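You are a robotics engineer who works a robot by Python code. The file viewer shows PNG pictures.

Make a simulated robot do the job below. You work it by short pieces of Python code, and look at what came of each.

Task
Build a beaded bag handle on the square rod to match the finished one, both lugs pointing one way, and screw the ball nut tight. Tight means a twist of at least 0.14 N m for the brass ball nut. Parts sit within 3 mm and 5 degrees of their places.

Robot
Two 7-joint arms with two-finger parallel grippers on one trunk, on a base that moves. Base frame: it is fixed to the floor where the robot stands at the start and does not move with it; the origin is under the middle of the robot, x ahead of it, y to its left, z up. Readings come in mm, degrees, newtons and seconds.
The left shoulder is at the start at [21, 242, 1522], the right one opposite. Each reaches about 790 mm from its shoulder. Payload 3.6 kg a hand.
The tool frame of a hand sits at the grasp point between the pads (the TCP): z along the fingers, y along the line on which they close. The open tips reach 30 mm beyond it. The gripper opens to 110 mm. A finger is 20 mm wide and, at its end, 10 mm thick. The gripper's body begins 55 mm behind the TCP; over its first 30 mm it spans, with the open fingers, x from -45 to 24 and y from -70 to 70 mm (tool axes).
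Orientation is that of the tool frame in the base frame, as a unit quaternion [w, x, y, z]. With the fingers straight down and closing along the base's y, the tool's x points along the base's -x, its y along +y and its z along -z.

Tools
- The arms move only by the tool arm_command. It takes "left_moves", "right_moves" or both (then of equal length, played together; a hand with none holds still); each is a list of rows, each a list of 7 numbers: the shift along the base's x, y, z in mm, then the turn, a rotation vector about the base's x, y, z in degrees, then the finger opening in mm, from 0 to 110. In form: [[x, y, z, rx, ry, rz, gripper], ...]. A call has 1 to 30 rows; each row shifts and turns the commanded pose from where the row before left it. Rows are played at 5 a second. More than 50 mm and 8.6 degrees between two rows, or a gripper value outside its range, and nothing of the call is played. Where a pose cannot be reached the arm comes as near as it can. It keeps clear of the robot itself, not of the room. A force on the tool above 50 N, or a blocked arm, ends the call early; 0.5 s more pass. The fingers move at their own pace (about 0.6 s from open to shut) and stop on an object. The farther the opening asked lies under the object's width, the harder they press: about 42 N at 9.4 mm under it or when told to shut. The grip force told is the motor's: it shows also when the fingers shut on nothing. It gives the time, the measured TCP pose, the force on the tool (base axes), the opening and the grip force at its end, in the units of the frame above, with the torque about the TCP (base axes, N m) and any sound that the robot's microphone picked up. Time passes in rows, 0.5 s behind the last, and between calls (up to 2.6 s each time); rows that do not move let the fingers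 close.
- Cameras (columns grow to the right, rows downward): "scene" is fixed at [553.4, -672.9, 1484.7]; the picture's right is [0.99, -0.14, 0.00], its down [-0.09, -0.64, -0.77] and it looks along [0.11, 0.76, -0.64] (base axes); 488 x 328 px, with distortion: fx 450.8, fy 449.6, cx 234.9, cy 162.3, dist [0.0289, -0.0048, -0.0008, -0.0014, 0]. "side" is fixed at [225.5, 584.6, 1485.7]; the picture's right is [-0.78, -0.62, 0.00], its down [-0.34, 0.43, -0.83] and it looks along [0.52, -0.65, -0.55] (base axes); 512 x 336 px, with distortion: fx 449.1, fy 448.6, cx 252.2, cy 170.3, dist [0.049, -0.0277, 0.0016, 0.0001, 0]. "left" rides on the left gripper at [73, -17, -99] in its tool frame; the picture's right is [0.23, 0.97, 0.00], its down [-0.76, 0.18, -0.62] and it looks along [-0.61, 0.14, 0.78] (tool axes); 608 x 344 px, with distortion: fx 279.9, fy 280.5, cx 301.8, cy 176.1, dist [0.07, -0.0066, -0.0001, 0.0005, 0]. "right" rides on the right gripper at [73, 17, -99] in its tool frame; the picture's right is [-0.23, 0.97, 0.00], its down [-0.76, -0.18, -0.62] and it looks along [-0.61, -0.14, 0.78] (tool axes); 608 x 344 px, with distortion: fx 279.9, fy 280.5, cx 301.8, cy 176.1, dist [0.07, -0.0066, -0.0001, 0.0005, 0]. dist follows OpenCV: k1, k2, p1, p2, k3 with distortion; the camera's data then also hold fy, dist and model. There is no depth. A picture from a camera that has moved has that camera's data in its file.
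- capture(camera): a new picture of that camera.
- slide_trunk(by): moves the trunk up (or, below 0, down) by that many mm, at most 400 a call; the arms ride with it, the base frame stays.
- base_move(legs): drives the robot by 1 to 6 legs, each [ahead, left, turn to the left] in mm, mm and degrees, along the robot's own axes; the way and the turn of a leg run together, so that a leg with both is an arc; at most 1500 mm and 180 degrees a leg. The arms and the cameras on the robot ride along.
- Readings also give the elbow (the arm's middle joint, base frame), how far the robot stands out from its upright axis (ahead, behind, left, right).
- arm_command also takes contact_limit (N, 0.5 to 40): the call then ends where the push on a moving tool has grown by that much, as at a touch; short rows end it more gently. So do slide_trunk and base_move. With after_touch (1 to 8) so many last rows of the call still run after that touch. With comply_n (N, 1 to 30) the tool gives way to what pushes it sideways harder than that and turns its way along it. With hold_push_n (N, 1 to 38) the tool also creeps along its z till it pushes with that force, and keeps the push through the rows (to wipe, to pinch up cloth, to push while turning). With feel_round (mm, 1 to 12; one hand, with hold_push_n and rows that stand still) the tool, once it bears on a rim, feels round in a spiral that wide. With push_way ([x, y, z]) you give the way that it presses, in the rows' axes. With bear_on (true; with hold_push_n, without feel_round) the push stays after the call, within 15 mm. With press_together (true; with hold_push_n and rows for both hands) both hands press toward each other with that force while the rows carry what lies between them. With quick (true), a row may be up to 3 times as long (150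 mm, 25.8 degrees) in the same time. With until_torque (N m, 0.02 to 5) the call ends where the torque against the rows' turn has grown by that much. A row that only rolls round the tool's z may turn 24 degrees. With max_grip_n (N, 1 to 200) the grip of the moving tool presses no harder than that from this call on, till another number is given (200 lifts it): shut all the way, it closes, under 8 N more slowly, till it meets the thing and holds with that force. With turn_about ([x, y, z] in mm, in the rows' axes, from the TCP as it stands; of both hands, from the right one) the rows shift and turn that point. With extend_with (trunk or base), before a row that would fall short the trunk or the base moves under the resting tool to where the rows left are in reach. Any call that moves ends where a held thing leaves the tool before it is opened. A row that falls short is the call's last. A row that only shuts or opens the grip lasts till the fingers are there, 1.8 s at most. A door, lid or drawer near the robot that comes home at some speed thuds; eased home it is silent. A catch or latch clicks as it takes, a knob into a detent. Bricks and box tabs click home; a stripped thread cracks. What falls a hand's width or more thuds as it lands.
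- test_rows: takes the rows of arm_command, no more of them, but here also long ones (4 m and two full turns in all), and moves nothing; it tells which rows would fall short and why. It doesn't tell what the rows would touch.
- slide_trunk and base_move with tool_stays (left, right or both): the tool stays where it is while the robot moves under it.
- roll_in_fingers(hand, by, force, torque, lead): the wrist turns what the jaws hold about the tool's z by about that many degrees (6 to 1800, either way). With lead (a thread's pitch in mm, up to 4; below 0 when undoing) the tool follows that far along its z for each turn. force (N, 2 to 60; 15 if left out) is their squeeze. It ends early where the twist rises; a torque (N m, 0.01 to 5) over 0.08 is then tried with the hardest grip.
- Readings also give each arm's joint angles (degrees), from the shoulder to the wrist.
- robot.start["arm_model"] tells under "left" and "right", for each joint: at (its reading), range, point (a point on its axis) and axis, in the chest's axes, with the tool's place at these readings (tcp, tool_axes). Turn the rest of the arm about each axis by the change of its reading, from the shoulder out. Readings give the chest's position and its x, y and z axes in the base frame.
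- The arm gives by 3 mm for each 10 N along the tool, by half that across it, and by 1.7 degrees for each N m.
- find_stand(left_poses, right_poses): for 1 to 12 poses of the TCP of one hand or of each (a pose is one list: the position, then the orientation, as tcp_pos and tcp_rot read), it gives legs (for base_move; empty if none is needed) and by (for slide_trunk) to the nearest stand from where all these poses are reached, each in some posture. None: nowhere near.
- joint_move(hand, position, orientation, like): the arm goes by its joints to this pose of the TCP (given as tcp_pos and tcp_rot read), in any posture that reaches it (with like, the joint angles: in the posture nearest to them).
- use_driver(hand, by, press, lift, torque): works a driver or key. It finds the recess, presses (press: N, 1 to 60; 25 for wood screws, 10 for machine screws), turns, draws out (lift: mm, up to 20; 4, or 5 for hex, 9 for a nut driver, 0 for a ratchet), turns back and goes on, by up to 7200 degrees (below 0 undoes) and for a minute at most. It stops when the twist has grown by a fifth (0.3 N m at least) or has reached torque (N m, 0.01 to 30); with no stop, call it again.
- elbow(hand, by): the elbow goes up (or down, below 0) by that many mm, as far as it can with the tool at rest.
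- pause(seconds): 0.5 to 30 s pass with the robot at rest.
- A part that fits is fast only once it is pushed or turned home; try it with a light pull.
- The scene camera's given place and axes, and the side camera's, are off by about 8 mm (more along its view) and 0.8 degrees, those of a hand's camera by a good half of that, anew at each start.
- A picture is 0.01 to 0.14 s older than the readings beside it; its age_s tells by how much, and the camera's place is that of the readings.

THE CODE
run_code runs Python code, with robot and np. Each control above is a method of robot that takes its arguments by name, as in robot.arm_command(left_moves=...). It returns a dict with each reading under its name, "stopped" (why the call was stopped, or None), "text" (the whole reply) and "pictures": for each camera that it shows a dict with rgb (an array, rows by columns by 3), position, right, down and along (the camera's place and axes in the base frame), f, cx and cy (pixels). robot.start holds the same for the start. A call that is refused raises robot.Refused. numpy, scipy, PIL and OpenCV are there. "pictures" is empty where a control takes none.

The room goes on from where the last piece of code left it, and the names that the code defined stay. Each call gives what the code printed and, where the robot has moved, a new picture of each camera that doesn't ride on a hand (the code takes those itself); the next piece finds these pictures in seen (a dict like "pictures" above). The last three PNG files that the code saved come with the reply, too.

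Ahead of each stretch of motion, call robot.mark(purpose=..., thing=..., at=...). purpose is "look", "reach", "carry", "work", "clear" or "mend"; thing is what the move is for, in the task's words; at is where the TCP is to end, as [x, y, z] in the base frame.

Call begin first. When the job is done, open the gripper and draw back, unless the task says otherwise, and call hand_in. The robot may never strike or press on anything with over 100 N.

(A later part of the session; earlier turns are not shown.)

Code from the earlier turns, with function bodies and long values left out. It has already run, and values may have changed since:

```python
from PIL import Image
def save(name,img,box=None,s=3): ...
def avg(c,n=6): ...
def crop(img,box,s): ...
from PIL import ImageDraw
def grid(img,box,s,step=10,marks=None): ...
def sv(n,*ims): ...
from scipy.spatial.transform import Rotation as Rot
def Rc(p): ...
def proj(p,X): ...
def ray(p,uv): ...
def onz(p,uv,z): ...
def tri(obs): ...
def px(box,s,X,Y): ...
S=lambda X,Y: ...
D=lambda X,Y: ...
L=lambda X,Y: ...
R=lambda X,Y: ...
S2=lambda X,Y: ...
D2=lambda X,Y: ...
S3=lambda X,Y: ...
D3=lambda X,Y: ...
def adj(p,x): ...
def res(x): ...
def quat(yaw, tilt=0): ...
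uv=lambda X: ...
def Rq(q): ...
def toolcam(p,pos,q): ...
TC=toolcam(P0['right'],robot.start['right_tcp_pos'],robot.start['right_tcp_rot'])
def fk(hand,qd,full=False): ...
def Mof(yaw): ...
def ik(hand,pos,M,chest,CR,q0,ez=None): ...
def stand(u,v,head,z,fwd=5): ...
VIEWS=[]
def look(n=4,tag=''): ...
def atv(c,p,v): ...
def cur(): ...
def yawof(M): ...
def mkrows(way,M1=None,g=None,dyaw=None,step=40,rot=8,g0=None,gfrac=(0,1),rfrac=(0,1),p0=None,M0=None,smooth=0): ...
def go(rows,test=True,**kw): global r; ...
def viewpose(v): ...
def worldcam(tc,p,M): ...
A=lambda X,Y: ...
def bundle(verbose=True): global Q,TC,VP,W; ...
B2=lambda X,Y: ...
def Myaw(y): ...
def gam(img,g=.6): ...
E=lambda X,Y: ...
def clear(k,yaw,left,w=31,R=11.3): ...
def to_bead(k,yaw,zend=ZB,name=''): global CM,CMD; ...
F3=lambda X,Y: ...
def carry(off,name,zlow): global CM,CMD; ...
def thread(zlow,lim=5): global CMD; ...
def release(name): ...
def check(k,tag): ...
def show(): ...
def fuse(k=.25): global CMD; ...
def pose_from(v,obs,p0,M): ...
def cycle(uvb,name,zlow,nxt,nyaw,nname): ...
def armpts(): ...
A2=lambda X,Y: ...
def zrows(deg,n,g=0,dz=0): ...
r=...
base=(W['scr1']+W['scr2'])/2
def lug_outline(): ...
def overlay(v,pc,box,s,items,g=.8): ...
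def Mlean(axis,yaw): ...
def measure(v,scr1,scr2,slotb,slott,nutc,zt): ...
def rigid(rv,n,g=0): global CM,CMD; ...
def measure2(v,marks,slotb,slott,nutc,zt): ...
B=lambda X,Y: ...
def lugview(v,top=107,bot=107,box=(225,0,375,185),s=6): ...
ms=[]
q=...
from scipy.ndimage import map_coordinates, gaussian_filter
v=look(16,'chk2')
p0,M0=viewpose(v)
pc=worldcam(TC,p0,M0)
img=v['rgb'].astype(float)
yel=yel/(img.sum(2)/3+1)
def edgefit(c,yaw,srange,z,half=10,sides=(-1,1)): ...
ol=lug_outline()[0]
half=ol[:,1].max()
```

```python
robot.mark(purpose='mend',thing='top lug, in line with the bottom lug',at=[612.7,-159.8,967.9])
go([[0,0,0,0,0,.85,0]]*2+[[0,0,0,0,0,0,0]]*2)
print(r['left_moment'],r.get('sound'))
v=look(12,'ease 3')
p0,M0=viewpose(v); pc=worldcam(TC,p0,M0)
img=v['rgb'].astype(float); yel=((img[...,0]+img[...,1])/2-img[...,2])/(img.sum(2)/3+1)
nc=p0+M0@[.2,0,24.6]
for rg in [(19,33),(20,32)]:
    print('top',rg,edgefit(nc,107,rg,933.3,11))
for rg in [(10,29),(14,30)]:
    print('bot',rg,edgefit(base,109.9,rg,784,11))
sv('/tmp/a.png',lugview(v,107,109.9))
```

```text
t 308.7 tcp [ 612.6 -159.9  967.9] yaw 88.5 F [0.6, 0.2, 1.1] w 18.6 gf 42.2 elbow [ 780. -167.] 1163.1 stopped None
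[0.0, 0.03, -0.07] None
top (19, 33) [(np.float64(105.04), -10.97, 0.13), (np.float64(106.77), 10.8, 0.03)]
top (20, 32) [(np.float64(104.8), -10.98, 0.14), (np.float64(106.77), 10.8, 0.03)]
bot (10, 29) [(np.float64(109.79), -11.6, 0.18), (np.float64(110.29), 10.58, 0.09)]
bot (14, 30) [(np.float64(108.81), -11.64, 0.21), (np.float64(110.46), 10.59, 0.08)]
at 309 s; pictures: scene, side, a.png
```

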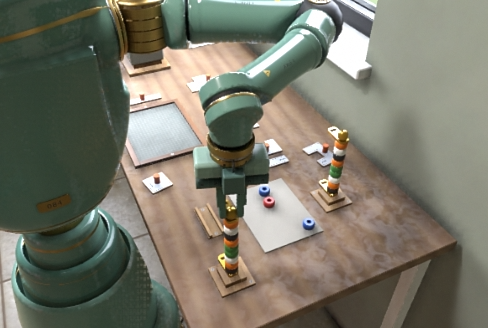

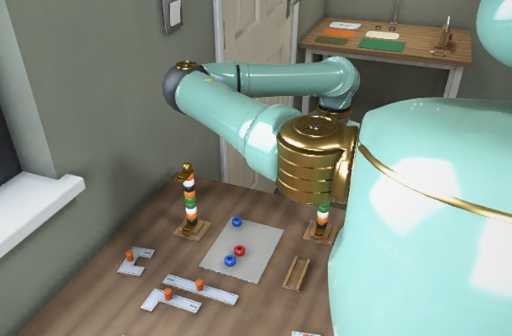

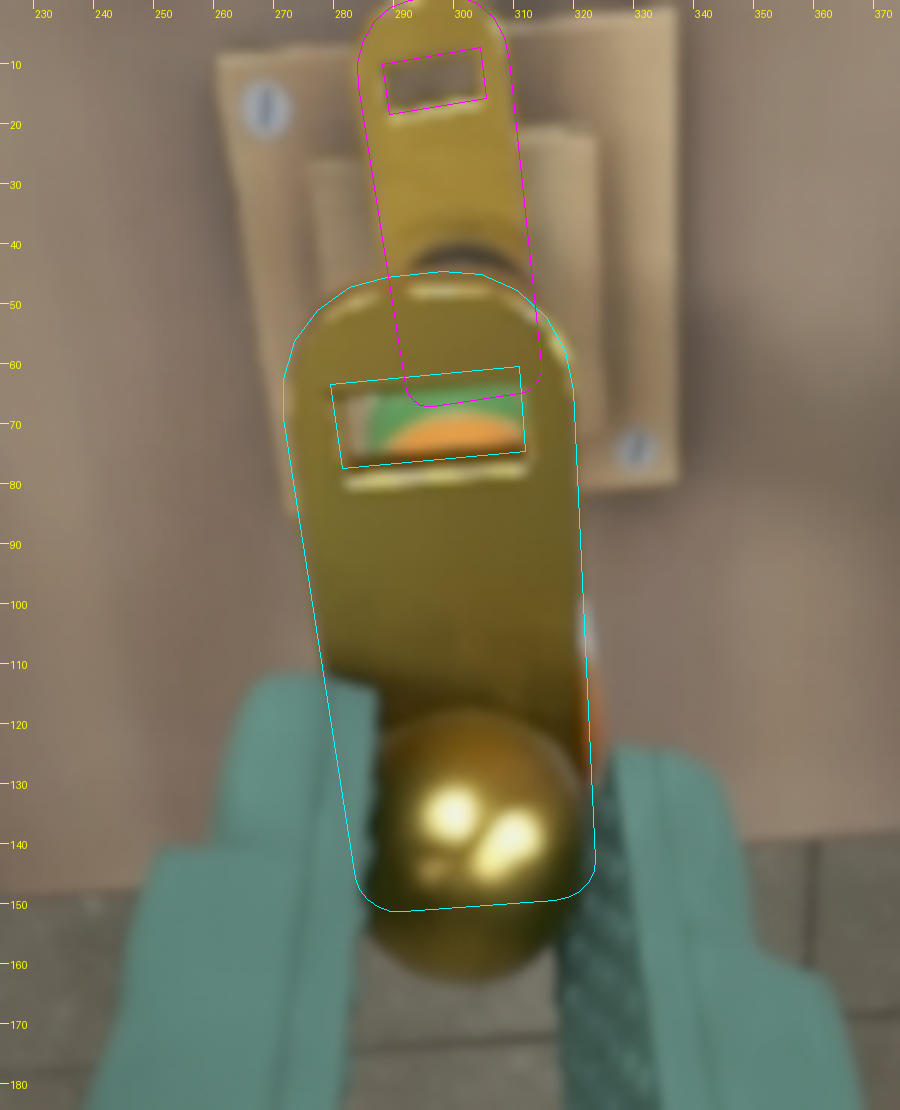

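```python
ims=[]
for i in range(68,len(VIEWS)):
    v=VIEWS[i]
    p0,M0=viewpose(v); pc=worldcam(TC,p0,M0)
    img=v['rgb'].astype(float); yel=((img[...,0]+img[...,1])/2-img[...,2])/(img.sum(2)/3+1)
    nc=p0+M0@[.2,0,24.6]
    def ang(c,y0,rg,z):
        y=y0
        for it in range(4):
            e=edgefit(c,y,rg,z,11); off=(e[0][1]+e[1][1])/2
            y+=np.degrees(off/np.mean(rg))
        return round(y,1),[x[0] for x in e],round(e[1][1]-e[0][1],1)
    try: print(i,v['tag'],round(yawof(M0),1),v['left_grip_width'],'top',ang(nc,103,(22,33),933.3),'bot',ang(base+[.35,.1,0],107,(12,29),784))
    except Exception as e: print(i,e)
    if i in (68,69,70,71,72,74): ims.append(np.array(Image.fromarray(gam(v['rgb'],.8)[0:185,235:385]).resize((300,370),Image.BICUBIC)))
sv('/tmp/a.png',*ims)
```

```text
68 at nut again 110.5 31.5 top (np.float64(106.8), [np.float64(108.69), np.float64(121.53)], 20.1) bot (np.float64(109.3), [np.float64(107.86), np.float64(109.3)], 21.8)
69 nut check 0 110.5 19.6 top (np.float64(109.0), [np.float64(108.69), np.float64(121.91)], 21.4) bot (np.float64(109.3), [np.float64(107.78), np.float64(109.96)], 21.8)
70 nut check 1 101.9 19.5 top (np.float64(104.2), [np.float64(101.83), np.float64(101.94)], 22.5) bot (np.float64(107.0), [np.float64(104.65), np.float64(106.54)], 21.8)
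71 nut check 2 85.8 18.7 top (np.float64(102.7), [np.float64(99.74), np.float64(103.59)], 21.7) bot (np.float64(107.0), [np.float64(104.43), np.float64(107.79)], 22.0)
72 nut check 3 79.3 18.7 top (np.float64(98.1), [np.float64(95.89), np.float64(97.92)], 21.5) bot (np.float64(106.8), [np.float64(106.14), np.float64(107.91)], 22.3)
73 nut check 4 78.3 18.7 top (np.float64(98.4), [np.float64(97.52), np.float64(98.8)], 21.8) bot (np.float64(105.7), [np.float64(105.66), np.float64(107.0)], 22.4)
74 nut check 5 76.9 18.9 top (np.float64(98.3), [np.float64(104.06), np.float64(98.32)], 22.1) bot (np.float64(105.6), [np.float64(104.6), np.float64(107.2)], 22.3)
75 ease back 84.2 18.6 top (np.float64(104.0), [np.float64(102.4), np.float64(104.56)], 21.7) bot (np.float64(110.9), [np.float64(110.03), np.float64(111.61)], 22.1)
76 ease back 86.7 18.6 top (np.float64(105.8), [np.float64(104.23), np.float64(106.34)], 21.8) bot (np.float64(110.6), [np.float64(109.96), np.float64(112.0)], 22.1)
77 chk 86.7 18.6 top (np.float64(105.8), [np.float64(104.21), np.float64(106.34)], 21.8) bot (np.float64(110.6), [np.float64(109.94), np.float64(112.09)], 22.1)
78 chk2 86.8 18.6 top (np.float64(105.7), [np.float64(103.27), np.float64(105.9)], 21.7) bot (np.float64(110.0), [np.float64(109.5), np.float64(110.24)], 22.1)
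79 ease 3 88.5 18.6 top (np.float64(106.8), [np.float64(105.22), np.float64(106.83)], 21.8) bot (np.float64(109.4), [np.float64(109.26), np.float64(110.74)], 22.1)
at 309 s; pictures: a.png
```

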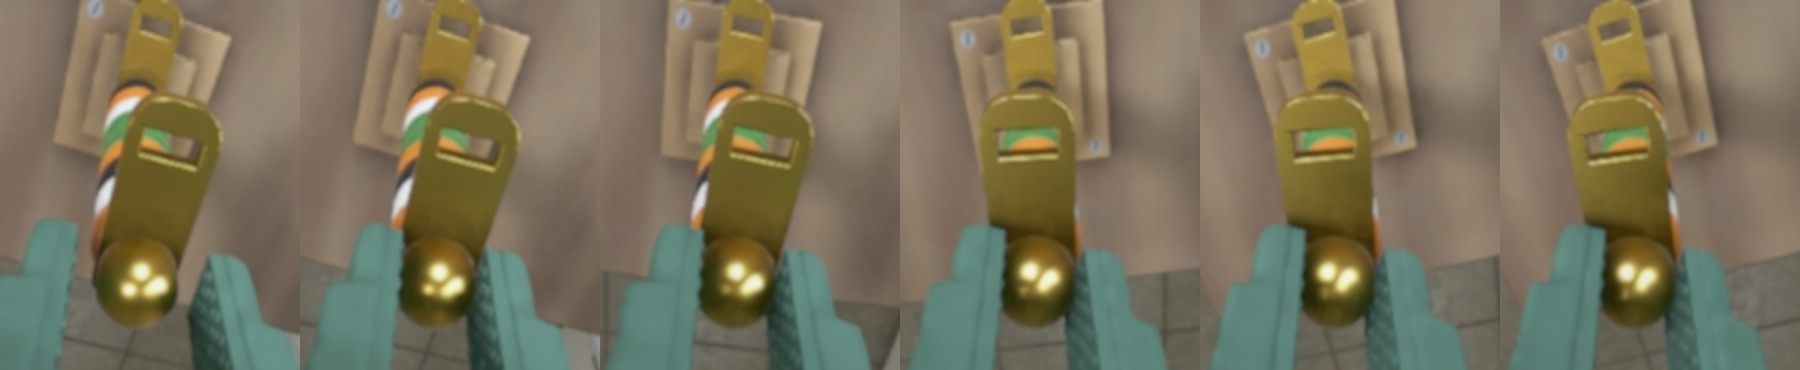

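```python
def mom(n=8):
    a=np.array([robot.pause(seconds=0.5)['left_moment'] for i in range(n)])
    return a.mean(0).round(3), a.std(0).round(3), a[:,2]
print(mom(10))
for i in range(63,70):
    x=VIEWS[i]; print(i,x['tag'],x['left_tcp_pos'],x['left_tcp_rot'],x['left_grip_width'])
def lugs(v,nc=None,t0=107,b0=108):
    global pc,yel
    p0,M0=viewpose(v); pc=worldcam(TC,p0,M0)
    img=v['rgb'].astype(float); yel=((img[...,0]+img[...,1])/2-img[...,2])/(img.sum(2)/3+1)
    if nc is None: nc=p0+M0@[.2,0,24.6]
    def ang(c,y0,rg,z):
        y=y0
        for it in range(4):
            e=edgefit(c,y,rg,z,11); y+=np.degrees((e[0][1]+e[1][1])/2/np.mean(rg))
        return round(float(y),1),[float(x[0]) for x in e],round(float(e[1][1]-e[0][1]),1)
    return dict(hand=round(float(yawof(M0)),1),top=ang(nc,t0,(22,33),933.3),bot=ang(base+[.35,.1,0],b0,(12,29),784))
print(lugs(look(8,'x')))
```

```text
(array([ 0.027,  0.016, -0.019]), array([0.018, 0.018, 0.017]), array([-0.03, -0.02, -0.01, -0.02, -0.05, -0.01, -0.02,  0.01,  0.  ,
       -0.04]))
63 after roll 2 [609.5, -152.3, 966.9] [-0.003, -0.22, 0.975, -0.024] 30.6
64 at top lug [604.2, -132.1, 955.7] [0.019, 0.644, 0.765, -0.01] 34.5
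65 top lug turned [607.8, -143.3, 956.0] [-0.006, 0.588, 0.809, 0.003] 20.8
66 top lug turned 2 [607.3, -143.4, 956.1] [-0.006, 0.569, 0.822, 0.001] 20.8
67 top lug let go [606.1, -143.3, 953.6] [-0.003, 0.569, 0.822, 0.003] 31.5
68 at nut again [611.6, -159.8, 967.2] [-0.002, 0.57, 0.822, 0.0] 31.5
69 nut check 0 [612.0, -159.3, 967.3] [-0.002, 0.57, 0.822, 0.0] 19.6
{'hand': 88.5, 'top': (106.8, [105.17, 106.49], 21.8), 'bot': (109.2, [108.86, 110.44], 22.1)}
at 314 s; pictures: scene, side
```

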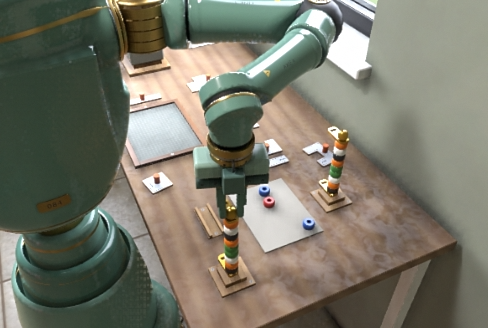

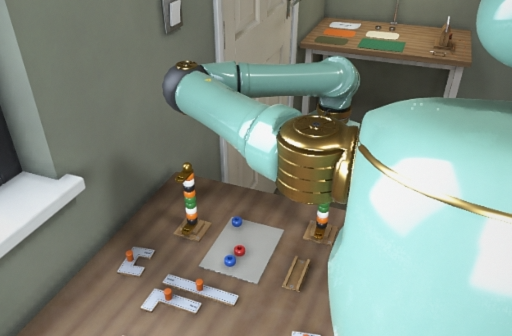

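```python
robot.mark(purpose='mend',thing='ball nut, test its hold',at=[612.6,-159.9,967.9])
go([[0,0,0,0,0,.9,0]]*6,until_torque=0.13)
print(r['text'][:700])
print(mom(4))
v=look(10,'test ccw'); print(lugs(v,t0=110,b0=110))
sv('/tmp/a.png',lugview(v,110,110))
```

```text
t 315.0 tcp [ 612.4 -160.6  966.6] yaw 90.6 F [-0.8, -0.1, 1.3] w 18.6 gf 41.7 elbow [ 778. -174.] 1166.6 stopped stopped in row 4 (left hand): the torque grew by the amount asked; the commanded pose is now the measured one
  >> stopped in row 4 (left hand): the torque grew by the amount asked; the commanded pose is now the measured one
clock: 315.0
left_tcp_pos: [612.4, -160.6, 966.6]
left_tcp_rot: [-0.005, 0.703, 0.711, 0.003]
left_force: [-0.8, -0.1, 1.3]
left_moment: [0.01, 0.05, 0.0]
left_grip_width: 18.6
left_gripper_force: 41.7
left_joint angles: [101.1, 61.9, -92.8, 128.2, 124.5, -107.7, 79.7]
left_elbow: [795.3, 61.3, 1166.6]
right_tcp_pos: [211.0, -298.8, 700.1]
right_tcp_rot: [0.0, 0.562, 0.827, 0.0]
right_force: [-1.4, 0.3, 0.0]
right_moment: [0.01, -0.03, 0.02]
right_grip_width: 109.9
right_gripper_force: 0.1
right_joint angles: [77.1, 36.8, -116.2, 106.4, -142.1, 70.4, -116.4]
right_elbow: [-28.9, -335.7, 1047.6]
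left joints allow a turn about the tool's z of: [280.0, -100.0]
trunk travel left (down, up): [-27
(array([0.035, 0.018, 0.012]), array([0.021, 0.013, 0.013]), array([ 0.02,  0.02,  0.02, -0.01]))
{'hand': 90.6, 'top': (107.8, [105.57, 107.62], 21.8), 'bot': (110.5, [108.38, 110.92], 21.9)}
at 317 s; pictures: scene, side, a.png
```

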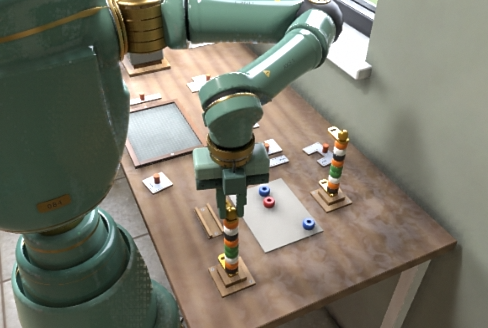

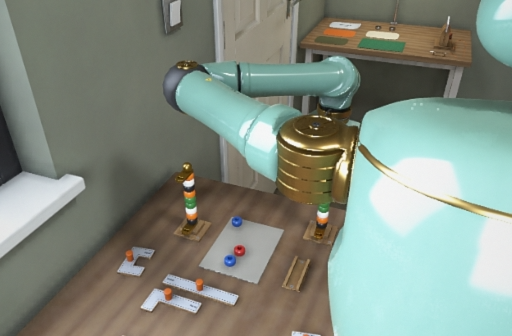

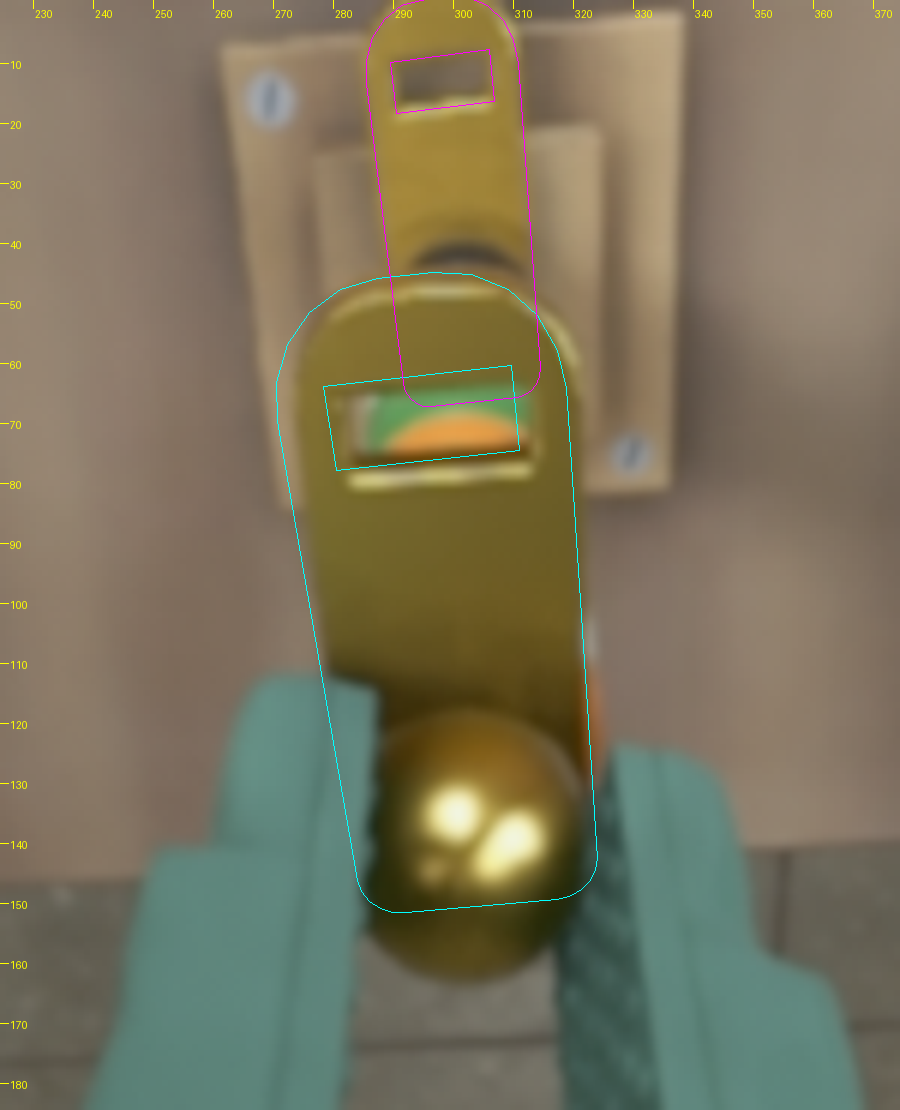

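```python
robot.mark(purpose='mend',thing='ball nut, eased to preset the top lug',at=[612.4,-160.6,966.6])
LOG=[]
for k in range(4):
    r=robot.arm_command(left_moves=[[0,0,0,0,0,1.25,0]]*2,until_torque=0.26)
    m=r['left_moment']; st=r['stopped']
    v=look(6,'ccw %d'%k); L=lugs(v,t0=110+2*k,b0=110)
    print(r['left_tcp_pos'],r['left_force'],m,st,L); LOG.append((m,st,L))
    if st or abs(m[2])>0.2 or (abs(m[2])<0.03 and k>0): break
print(mom(3))
sv('/tmp/a.png',lugview(v,L['top'][0],110))
```

```text
[612.0, -160.9, 966.6] [-0.1, 1.0, 1.3] [-0.01, 0.02, -0.12] None {'hand': 92.4, 'top': (109.2, [105.47, 109.71], 21.9), 'bot': (110.3, [108.91, 111.96], 21.9)}
[612.2, -160.2, 966.6] [0.0, -0.4, 1.2] [-0.1, -0.01, -0.08] None {'hand': 95.3, 'top': (111.3, [109.31, 111.32], 21.6), 'bot': (111.6, [109.59, 112.0], 21.8)}
[612.4, -160.5, 966.6] [-0.8, 0.4, 2.2] [0.06, -0.03, -0.1] None {'hand': 97.8, 'top': (113.2, [111.87, 112.99], 21.4), 'bot': (111.5, [110.55, 111.93], 21.9)}
[612.6, -160.9, 966.6] [0.3, 0.7, 0.7] [0.03, 0.0, -0.07] None {'hand': 99.8, 'top': (114.3, [112.8, 113.73], 21.3), 'bot': (111.2, [109.25, 110.75], 21.9)}
(array([ 0.03,  0.02, -0.02]), array([0.008, 0.008, 0.   ]), array([-0.02, -0.02, -0.02]))
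at 321 s; pictures: scene, side, a.png
```

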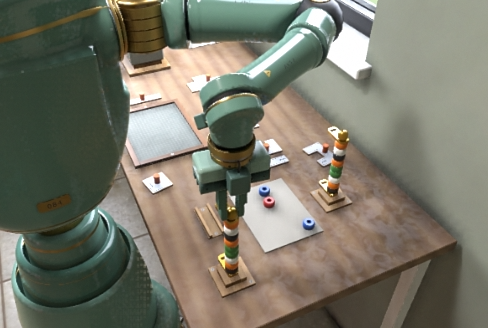

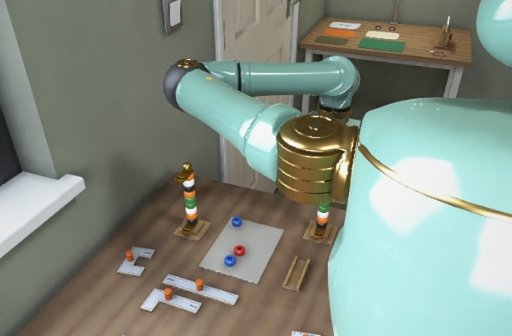

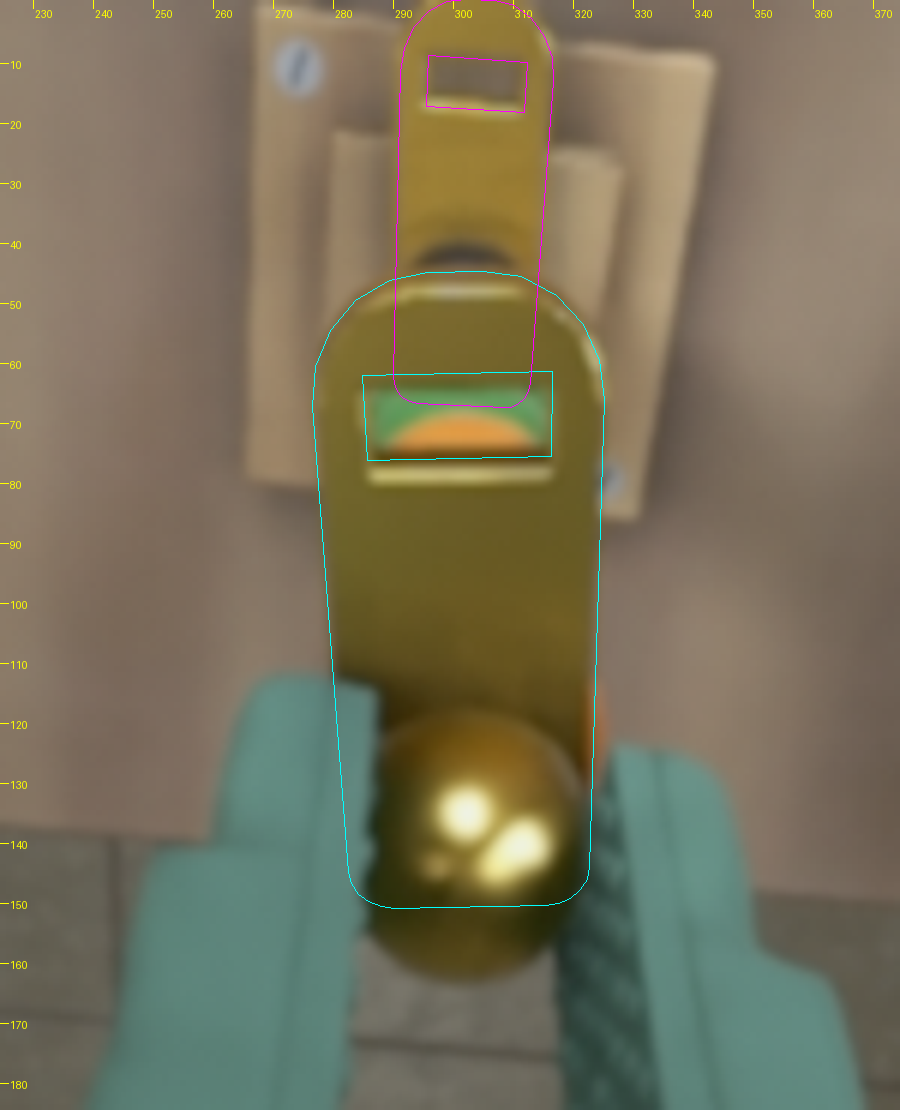

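```python
robot.mark(purpose='work',thing='ball nut, screw tight',at=[612.6,-160.9,966.6])
r=robot.arm_command(left_moves=[[0,0,0,0,0,-1.2,0]]*10,until_torque=0.2)
m=r['left_moment']; st=r['stopped']
v=look(8,'cw a'); L=lugs(v,t0=106,b0=106)
print(r['left_tcp_pos'],r['left_force'],m,st,r.get('sound'),L); LOG.append((m,st,L))
print(mom(4))
sv('/tmp/a.png',lugview(v,L['top'][0],L['bot'][0]))
```

```text
[611.8, -160.6, 965.5] [-0.4, 1.3, 0.9] [0.08, 0.05, 0.12] None None {'hand': 88.8, 'top': (104.7, [100.83, 105.59], 21.7), 'bot': (108.7, [105.06, 107.41], 21.8)}
(array([0.025, 0.01 , 0.05 ]), array([0.017, 0.014, 0.01 ]), array([0.04, 0.06, 0.04, 0.06]))
at 327 s; pictures: scene, side, a.png
```

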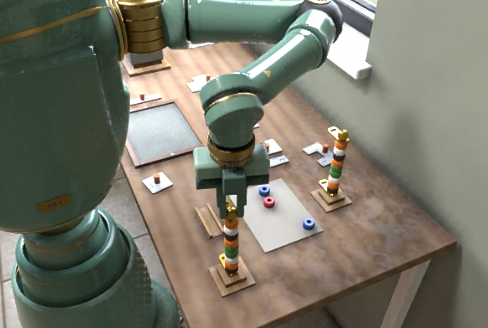

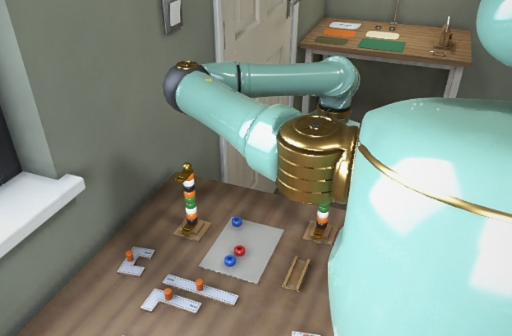

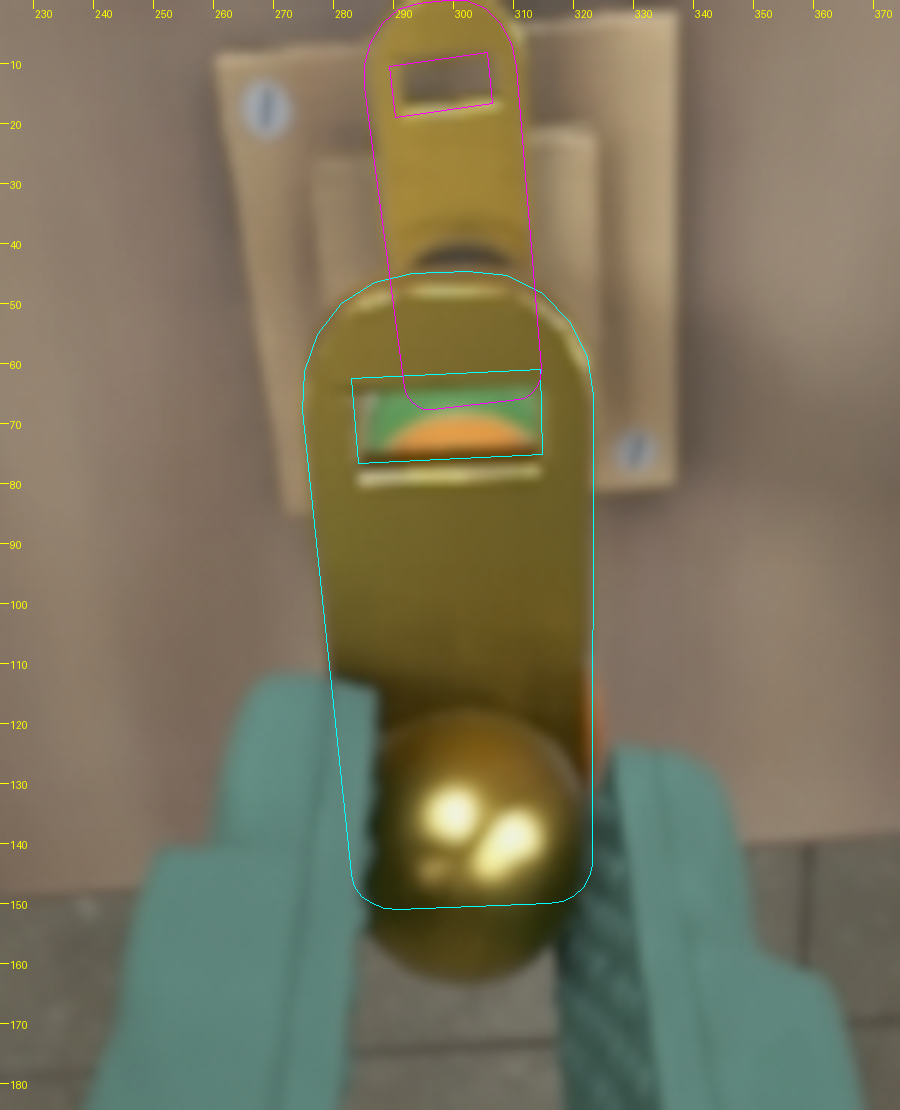

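```python
robot.mark(purpose='work',thing='ball nut, screw tight',at=[611.8,-160.6,965.5])
r=robot.arm_command(left_moves=[[0,0,0,0,0,-0.7,0]]*28,until_torque=0.36)
m=r['left_moment']; st=r['stopped']
v=look(8,'cw b'); L=lugs(v,t0=100,b0=106)
print(r['clock'],r['left_tcp_pos'],r['left_force'],m,r['left_grip_width'],st,r.get('sound'),L); LOG.append((m,st,L))
print([l for l in r['text'].split('\n') if 'sound' in l or 'hear' in l])
print(mom(4))
sv('/tmp/a.png',lugview(v,L['top'][0],L['bot'][0]))
```

```text
332.0 [612.8, -161.0, 966.3] [-0.1, -0.1, 1.5] [0.01, -0.01, 0.19] 18.2 stopped in row 20 (left hand): the torque grew by the amount asked; the commanded pose is now the measured one None {'hand': 76.5, 'top': (97.6, [101.63, 97.68], 21.8), 'bot': (105.4, [105.48, 106.7], 22.2)}
[]
(array([0.022, 0.008, 0.183]), array([0.011, 0.018, 0.018]), array([0.16, 0.2 , 0.2 , 0.17]))
at 334 s; pictures: scene, side, a.png
```

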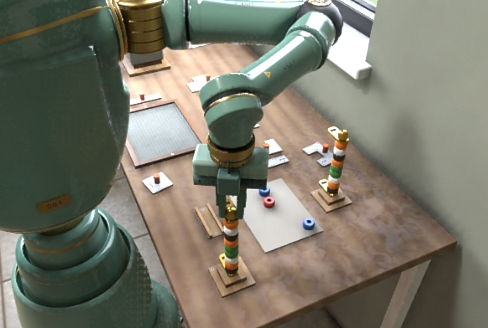

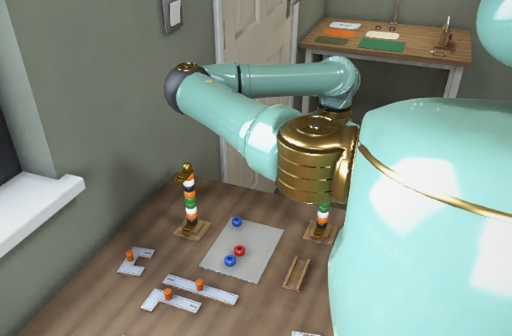

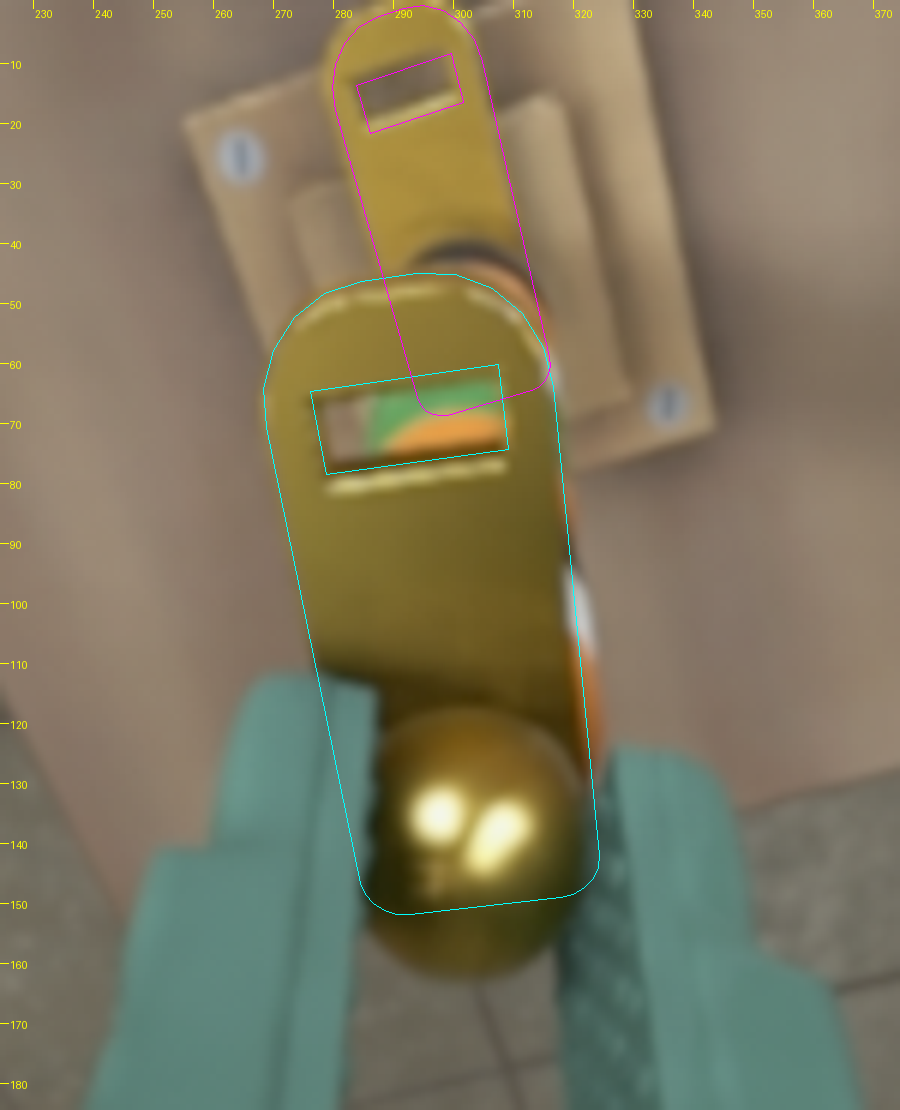

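```python
robot.mark(purpose='mend',thing='ball nut, test its hold',at=[612.8,-161.0,966.3])
print('held',mom(4))
steps=[[1.1]*4]+[[.45]*2]*6
for k,s_ in enumerate(steps):
    r=robot.arm_command(left_moves=[[0,0,0,0,0,a,0] for a in s_])
    m=r['left_moment']; mm=mom(4)[2]
    v=look(8,'probe %d'%k); L=lugs(v,t0=101,b0=108)
    print(r['left_tcp_pos'],r['left_force'],m[2],mm,L); LOG.append((m,mm,L))
    if mm.mean()<-0.09 or L['top'][0]>104.6: break
sv('/tmp/a.png',lugview(v,L['top'][0],L['bot'][0]))
```

```text
held (array([ 0.045, -0.   ,  0.153]), array([0.027, 0.017, 0.008]), array([0.14, 0.15, 0.16, 0.16]))
[612.9, -161.5, 965.3] [-0.8, 0.3, -1.2] -0.03 [-0.01 -0.04  0.    0.  ] {'hand': 80.5, 'top': (101.3, [105.68, 101.7], 21.7), 'bot': (110.0, [108.29, 109.91], 22.0)}
[612.4, -161.3, 965.7] [1.2, 0.3, -0.5] 0.0 [-0.02 -0.01 -0.03  0.  ] {'hand': 81.3, 'top': (102.1, [106.03, 102.67], 21.7), 'bot': (111.5, [109.18, 110.28], 22.1)}
[612.6, -161.6, 965.7] [-0.9, 0.5, 0.5] -0.05 [ 0.   -0.03 -0.01 -0.03] {'hand': 82.2, 'top': (102.7, [105.57, 103.36], 21.6), 'bot': (109.4, [109.36, 110.56], 22.0)}
[611.5, -162.1, 966.2] [0.3, 0.1, -0.7] -0.06 [-0.07 -0.01 -0.02  0.  ] {'hand': 83.3, 'top': (103.5, [104.94, 104.32], 21.6), 'bot': (113.6, [109.55, 111.02], 22.1)}
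[612.6, -161.5, 966.4] [0.9, 1.0, 0.2] -0.05 [-0.04 -0.03 -0.06 -0.02] {'hand': 84.0, 'top': (104.0, [104.85, 104.98], 21.6), 'bot': (110.9, [109.73, 111.24], 22.1)}
[613.0, -161.5, 966.4] [-0.5, -0.5, 1.0] -0.09 [-0.04 -0.03 -0.03 -0.01] {'hand': 84.9, 'top': (104.7, [104.97, 105.88], 21.6), 'bot': (108.7, [109.77, 110.77], 22.1)}
at 353 s; pictures: scene, side, a.png
```

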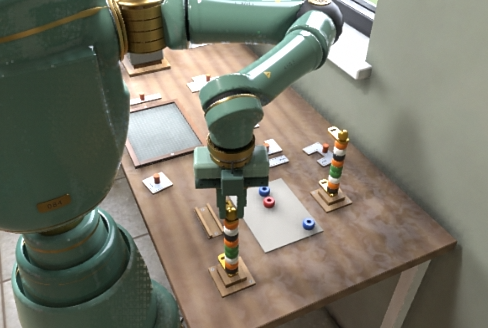

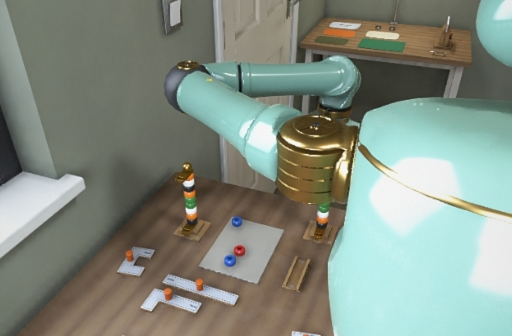

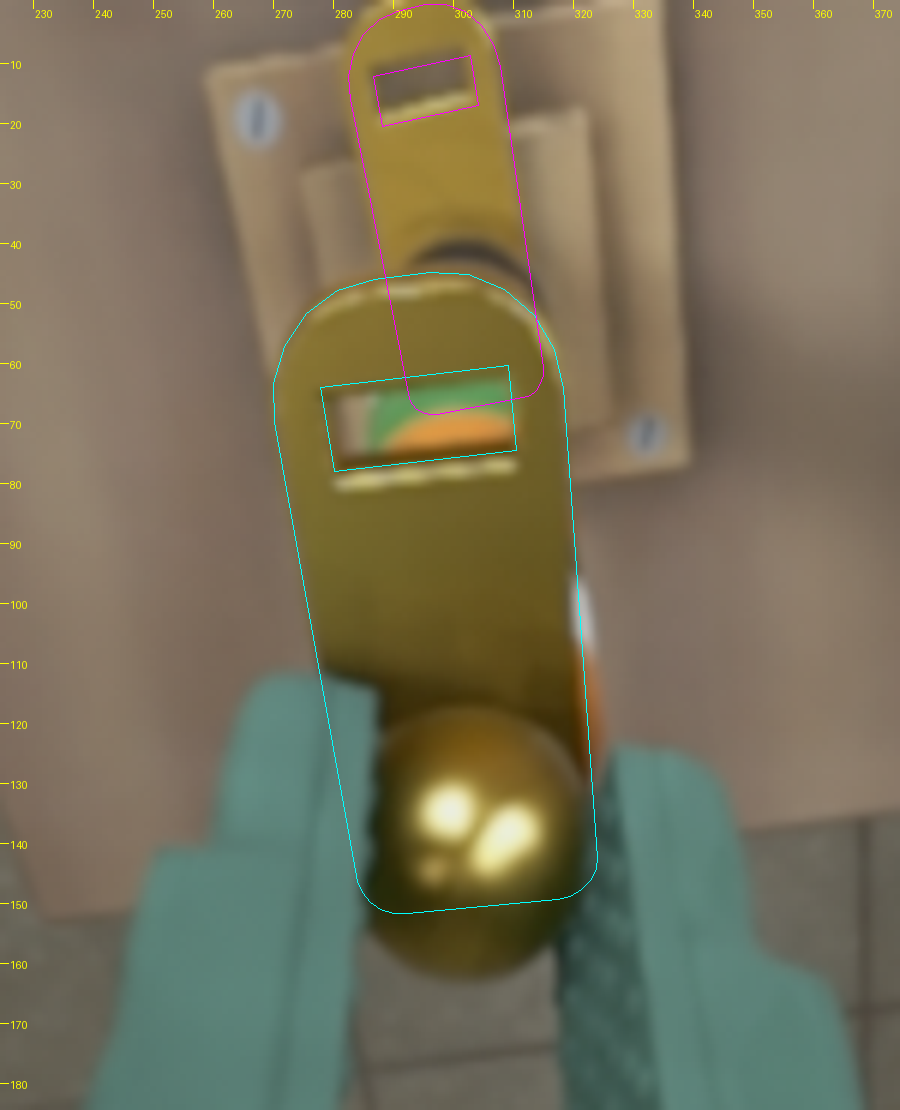

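```python
print([(i,x['tag']) for i,x in enumerate(VIEWS[:56])])
ims=[]
for i,x in enumerate(VIEWS[:30]):
    try:
        p0,M0=viewpose(x); c=worldcam(TC,p0,M0)
        uv=proj(c,np.array([[612.2,-161,780.]]))[0]
        cam=p0+M0@np.array([73,-17,-99.])
        d=np.linalg.norm(cam-[612.2,-161,780])
        if 20<uv[0]<590 and 10<uv[1]<330: print(i,x['tag'],uv.round(),round(d),cam.round())
    except Exception as e: print(i,e)
```

```text
[(0, 'after drive'), (1, 'after trunk'), (2, 'over lug1 high'), (3, 'over lug1 860'), (4, 'start'), (5, 'over lug1 808'), (6, 'touch lug1'), (7, 'lug1 gripped'), (8, 'lug1 before rod'), (9, 'lug1 regrip above'), (10, 'lug1 regrip touch'), (11, 'regripped'), (12, 'lifted 12'), (13, 'lifted 12 +1s'), (14, 'lug1 before rod'), (15, 'lug1 over tip'), (16, 'lug1 on tip'), (17, 'lug1 low'), (18, 'lug1 released'), (19, 'over k1'), (20, 'k1 gripped'), (21, 'k1 over tip'), (22, 'k1 released'), (23, 'at o3'), (24, 'orange bead gripped'), (25, 'orange bead released'), (26, 'at w2'), (27, 'white bead gripped'), (28, 'white bead released'), (29, 'at g2'), (30, 'green bead gripped'), (31, 'green bead released'), (32, 'at g1'), (33, 'second green bead gripped'), (34, 'second green bead released'), (35, 'at o1'), (36, 'second orange bead gripped'), (37, 'second orange bead released'), (38, 'at k2'), (39, 'second black bead gripped'), (40, 'second black bead released'), (41, 'at w1'), (42, 'second white bead gripped'), (43, 'second white bead released'), (44, 'at o2'), (45, 'third orange bead gripped'), (46, 'third orange bead released'), (47, '9 beads'), (48, 'over lug2 high'), (49, 'over lug2 840'), (50, 'touch lug2'), (51, 'lug2 before rod'), (52, 'lug2 over tip'), (53, 'lug2 on'), (54, 'lug2 released'), (55, 'lug2 released b')]
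0 invalid index to scalar variable.
1 invalid index to scalar variable.
2 invalid index to scalar variable.
3 invalid index to scalar variable.
4 invalid index to scalar variable.
5 invalid index to scalar variable.
6 invalid index to scalar variable.
7 invalid index to scalar variable.
8 invalid index to scalar variable.
9 invalid index to scalar variable.
10 invalid index to scalar variable.
11 invalid index to scalar variable.
12 invalid index to scalar variable.
13 invalid index to scalar variable.
14 invalid index to scalar variable.
15 invalid index to scalar variable.
16 invalid index to scalar variable.
17 invalid index to scalar variable.
18 invalid index to scalar variable.
19 invalid index to scalar variable.
20 invalid index to scalar variable.
21 invalid index to scalar variable.
22 invalid index to scalar variable.
23 invalid index to scalar variable.
24 invalid index to scalar variable.
25 invalid index to scalar variable.
26 invalid index to scalar variable.
27 invalid index to scalar variable.
28 invalid index to scalar variable.
29 invalid index to scalar variable.
at 353 s; pictures: none, as the robot has not moved
```

```python
ims=[]
for i,x in enumerate(VIEWS[:27]):
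    try:
        p0,M0=viewpose(x); c=worldcam(TC,p0,M0)
        uv=np.array(proj(c,np.array([[612.2,-161,778.]]))).reshape(-1)
        cam=p0+M0@np.array([73,-17,-99.])
        d=np.linalg.norm(cam-[612.2,-161,780])
        if 20<uv[0]<590 and 10<uv[1]<330:
            print(i,x['tag'],uv.round(),round(d),cam.round())
            h=int(280*55/d); X,Y=int(uv[0]),int(uv[1])
            im=Image.fromarray(gam(x['rgb'],.8)).crop((X-h,Y-h,X+h,Y+h)).resize((440,440),Image.BICUBIC)
            ImageDraw.Draw(im).text((4,4),str(i),fill=(255,255,0)); ims.append(np.array(im))
    except Exception as e: print(i,e)
while len(ims)%4: ims.append(np.zeros_like(ims[0]))
rows_=[np.hstack(ims[k:k+4]) for k in range(0,len(ims),4)]
Image.fromarray(np.vstack(rows_[:3])).save('/tmp/a.png')
if len(rows_)>3: Image.fromarray(np.vstack(rows_[3:])).save('/tmp/b.png')
```

```text
0 after drive [393.  52.] 418 [ 455. -140. 1167.]
1 after trunk [392.  52.] 417 [ 456. -140. 1167.]
4 start [ 81. 132.] 559 [ 317.  115. 1166.]
5 over lug1 808 [552.  21.] 161 [615. -62. 907.]
8 lug1 before rod [442. 103.] 245 [593. -24. 982.]
9 lug1 regrip above [553. 123.] 168 [606. -38. 893.]
10 lug1 regrip touch [558. 130.] 164 [607. -38. 889.]
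11 regripped [559. 128.] 164 [606. -38. 889.]
12 lifted 12 [540. 114.] 174 [606. -37. 902.]
13 lifted 12 +1s [541. 115.] 174 [606. -37. 902.]
14 lug1 before rod [291.  90.] 327 [ 561.  -50. 1083.]
15 lug1 over tip [298.  60.] 303 [ 571.  -85. 1070.]
16 lug1 on tip [298.  64.] 287 [ 572.  -86. 1054.]
17 lug1 low [297.  91.] 228 [572. -86. 991.]
18 lug1 released [297.  93.] 229 [571. -84. 992.]
19 over k1 [320. 271.] 251 [719.  22. 915.]
20 k1 gripped [320. 298.] 241 [721.  23. 893.]
21 k1 over tip [301.  46.] 308 [ 575.  -96. 1078.]
22 k1 released [302.  77.] 225 [574. -97. 992.]
23 at o3 [106. 279.] 257 [638.  68. 894.]
24 orange bead gripped [106. 279.] 257 [638.  68. 894.]
25 orange bead released [302.  78.] 223 [574. -97. 990.]
at 353 s; pictures: a.png, b.png
```

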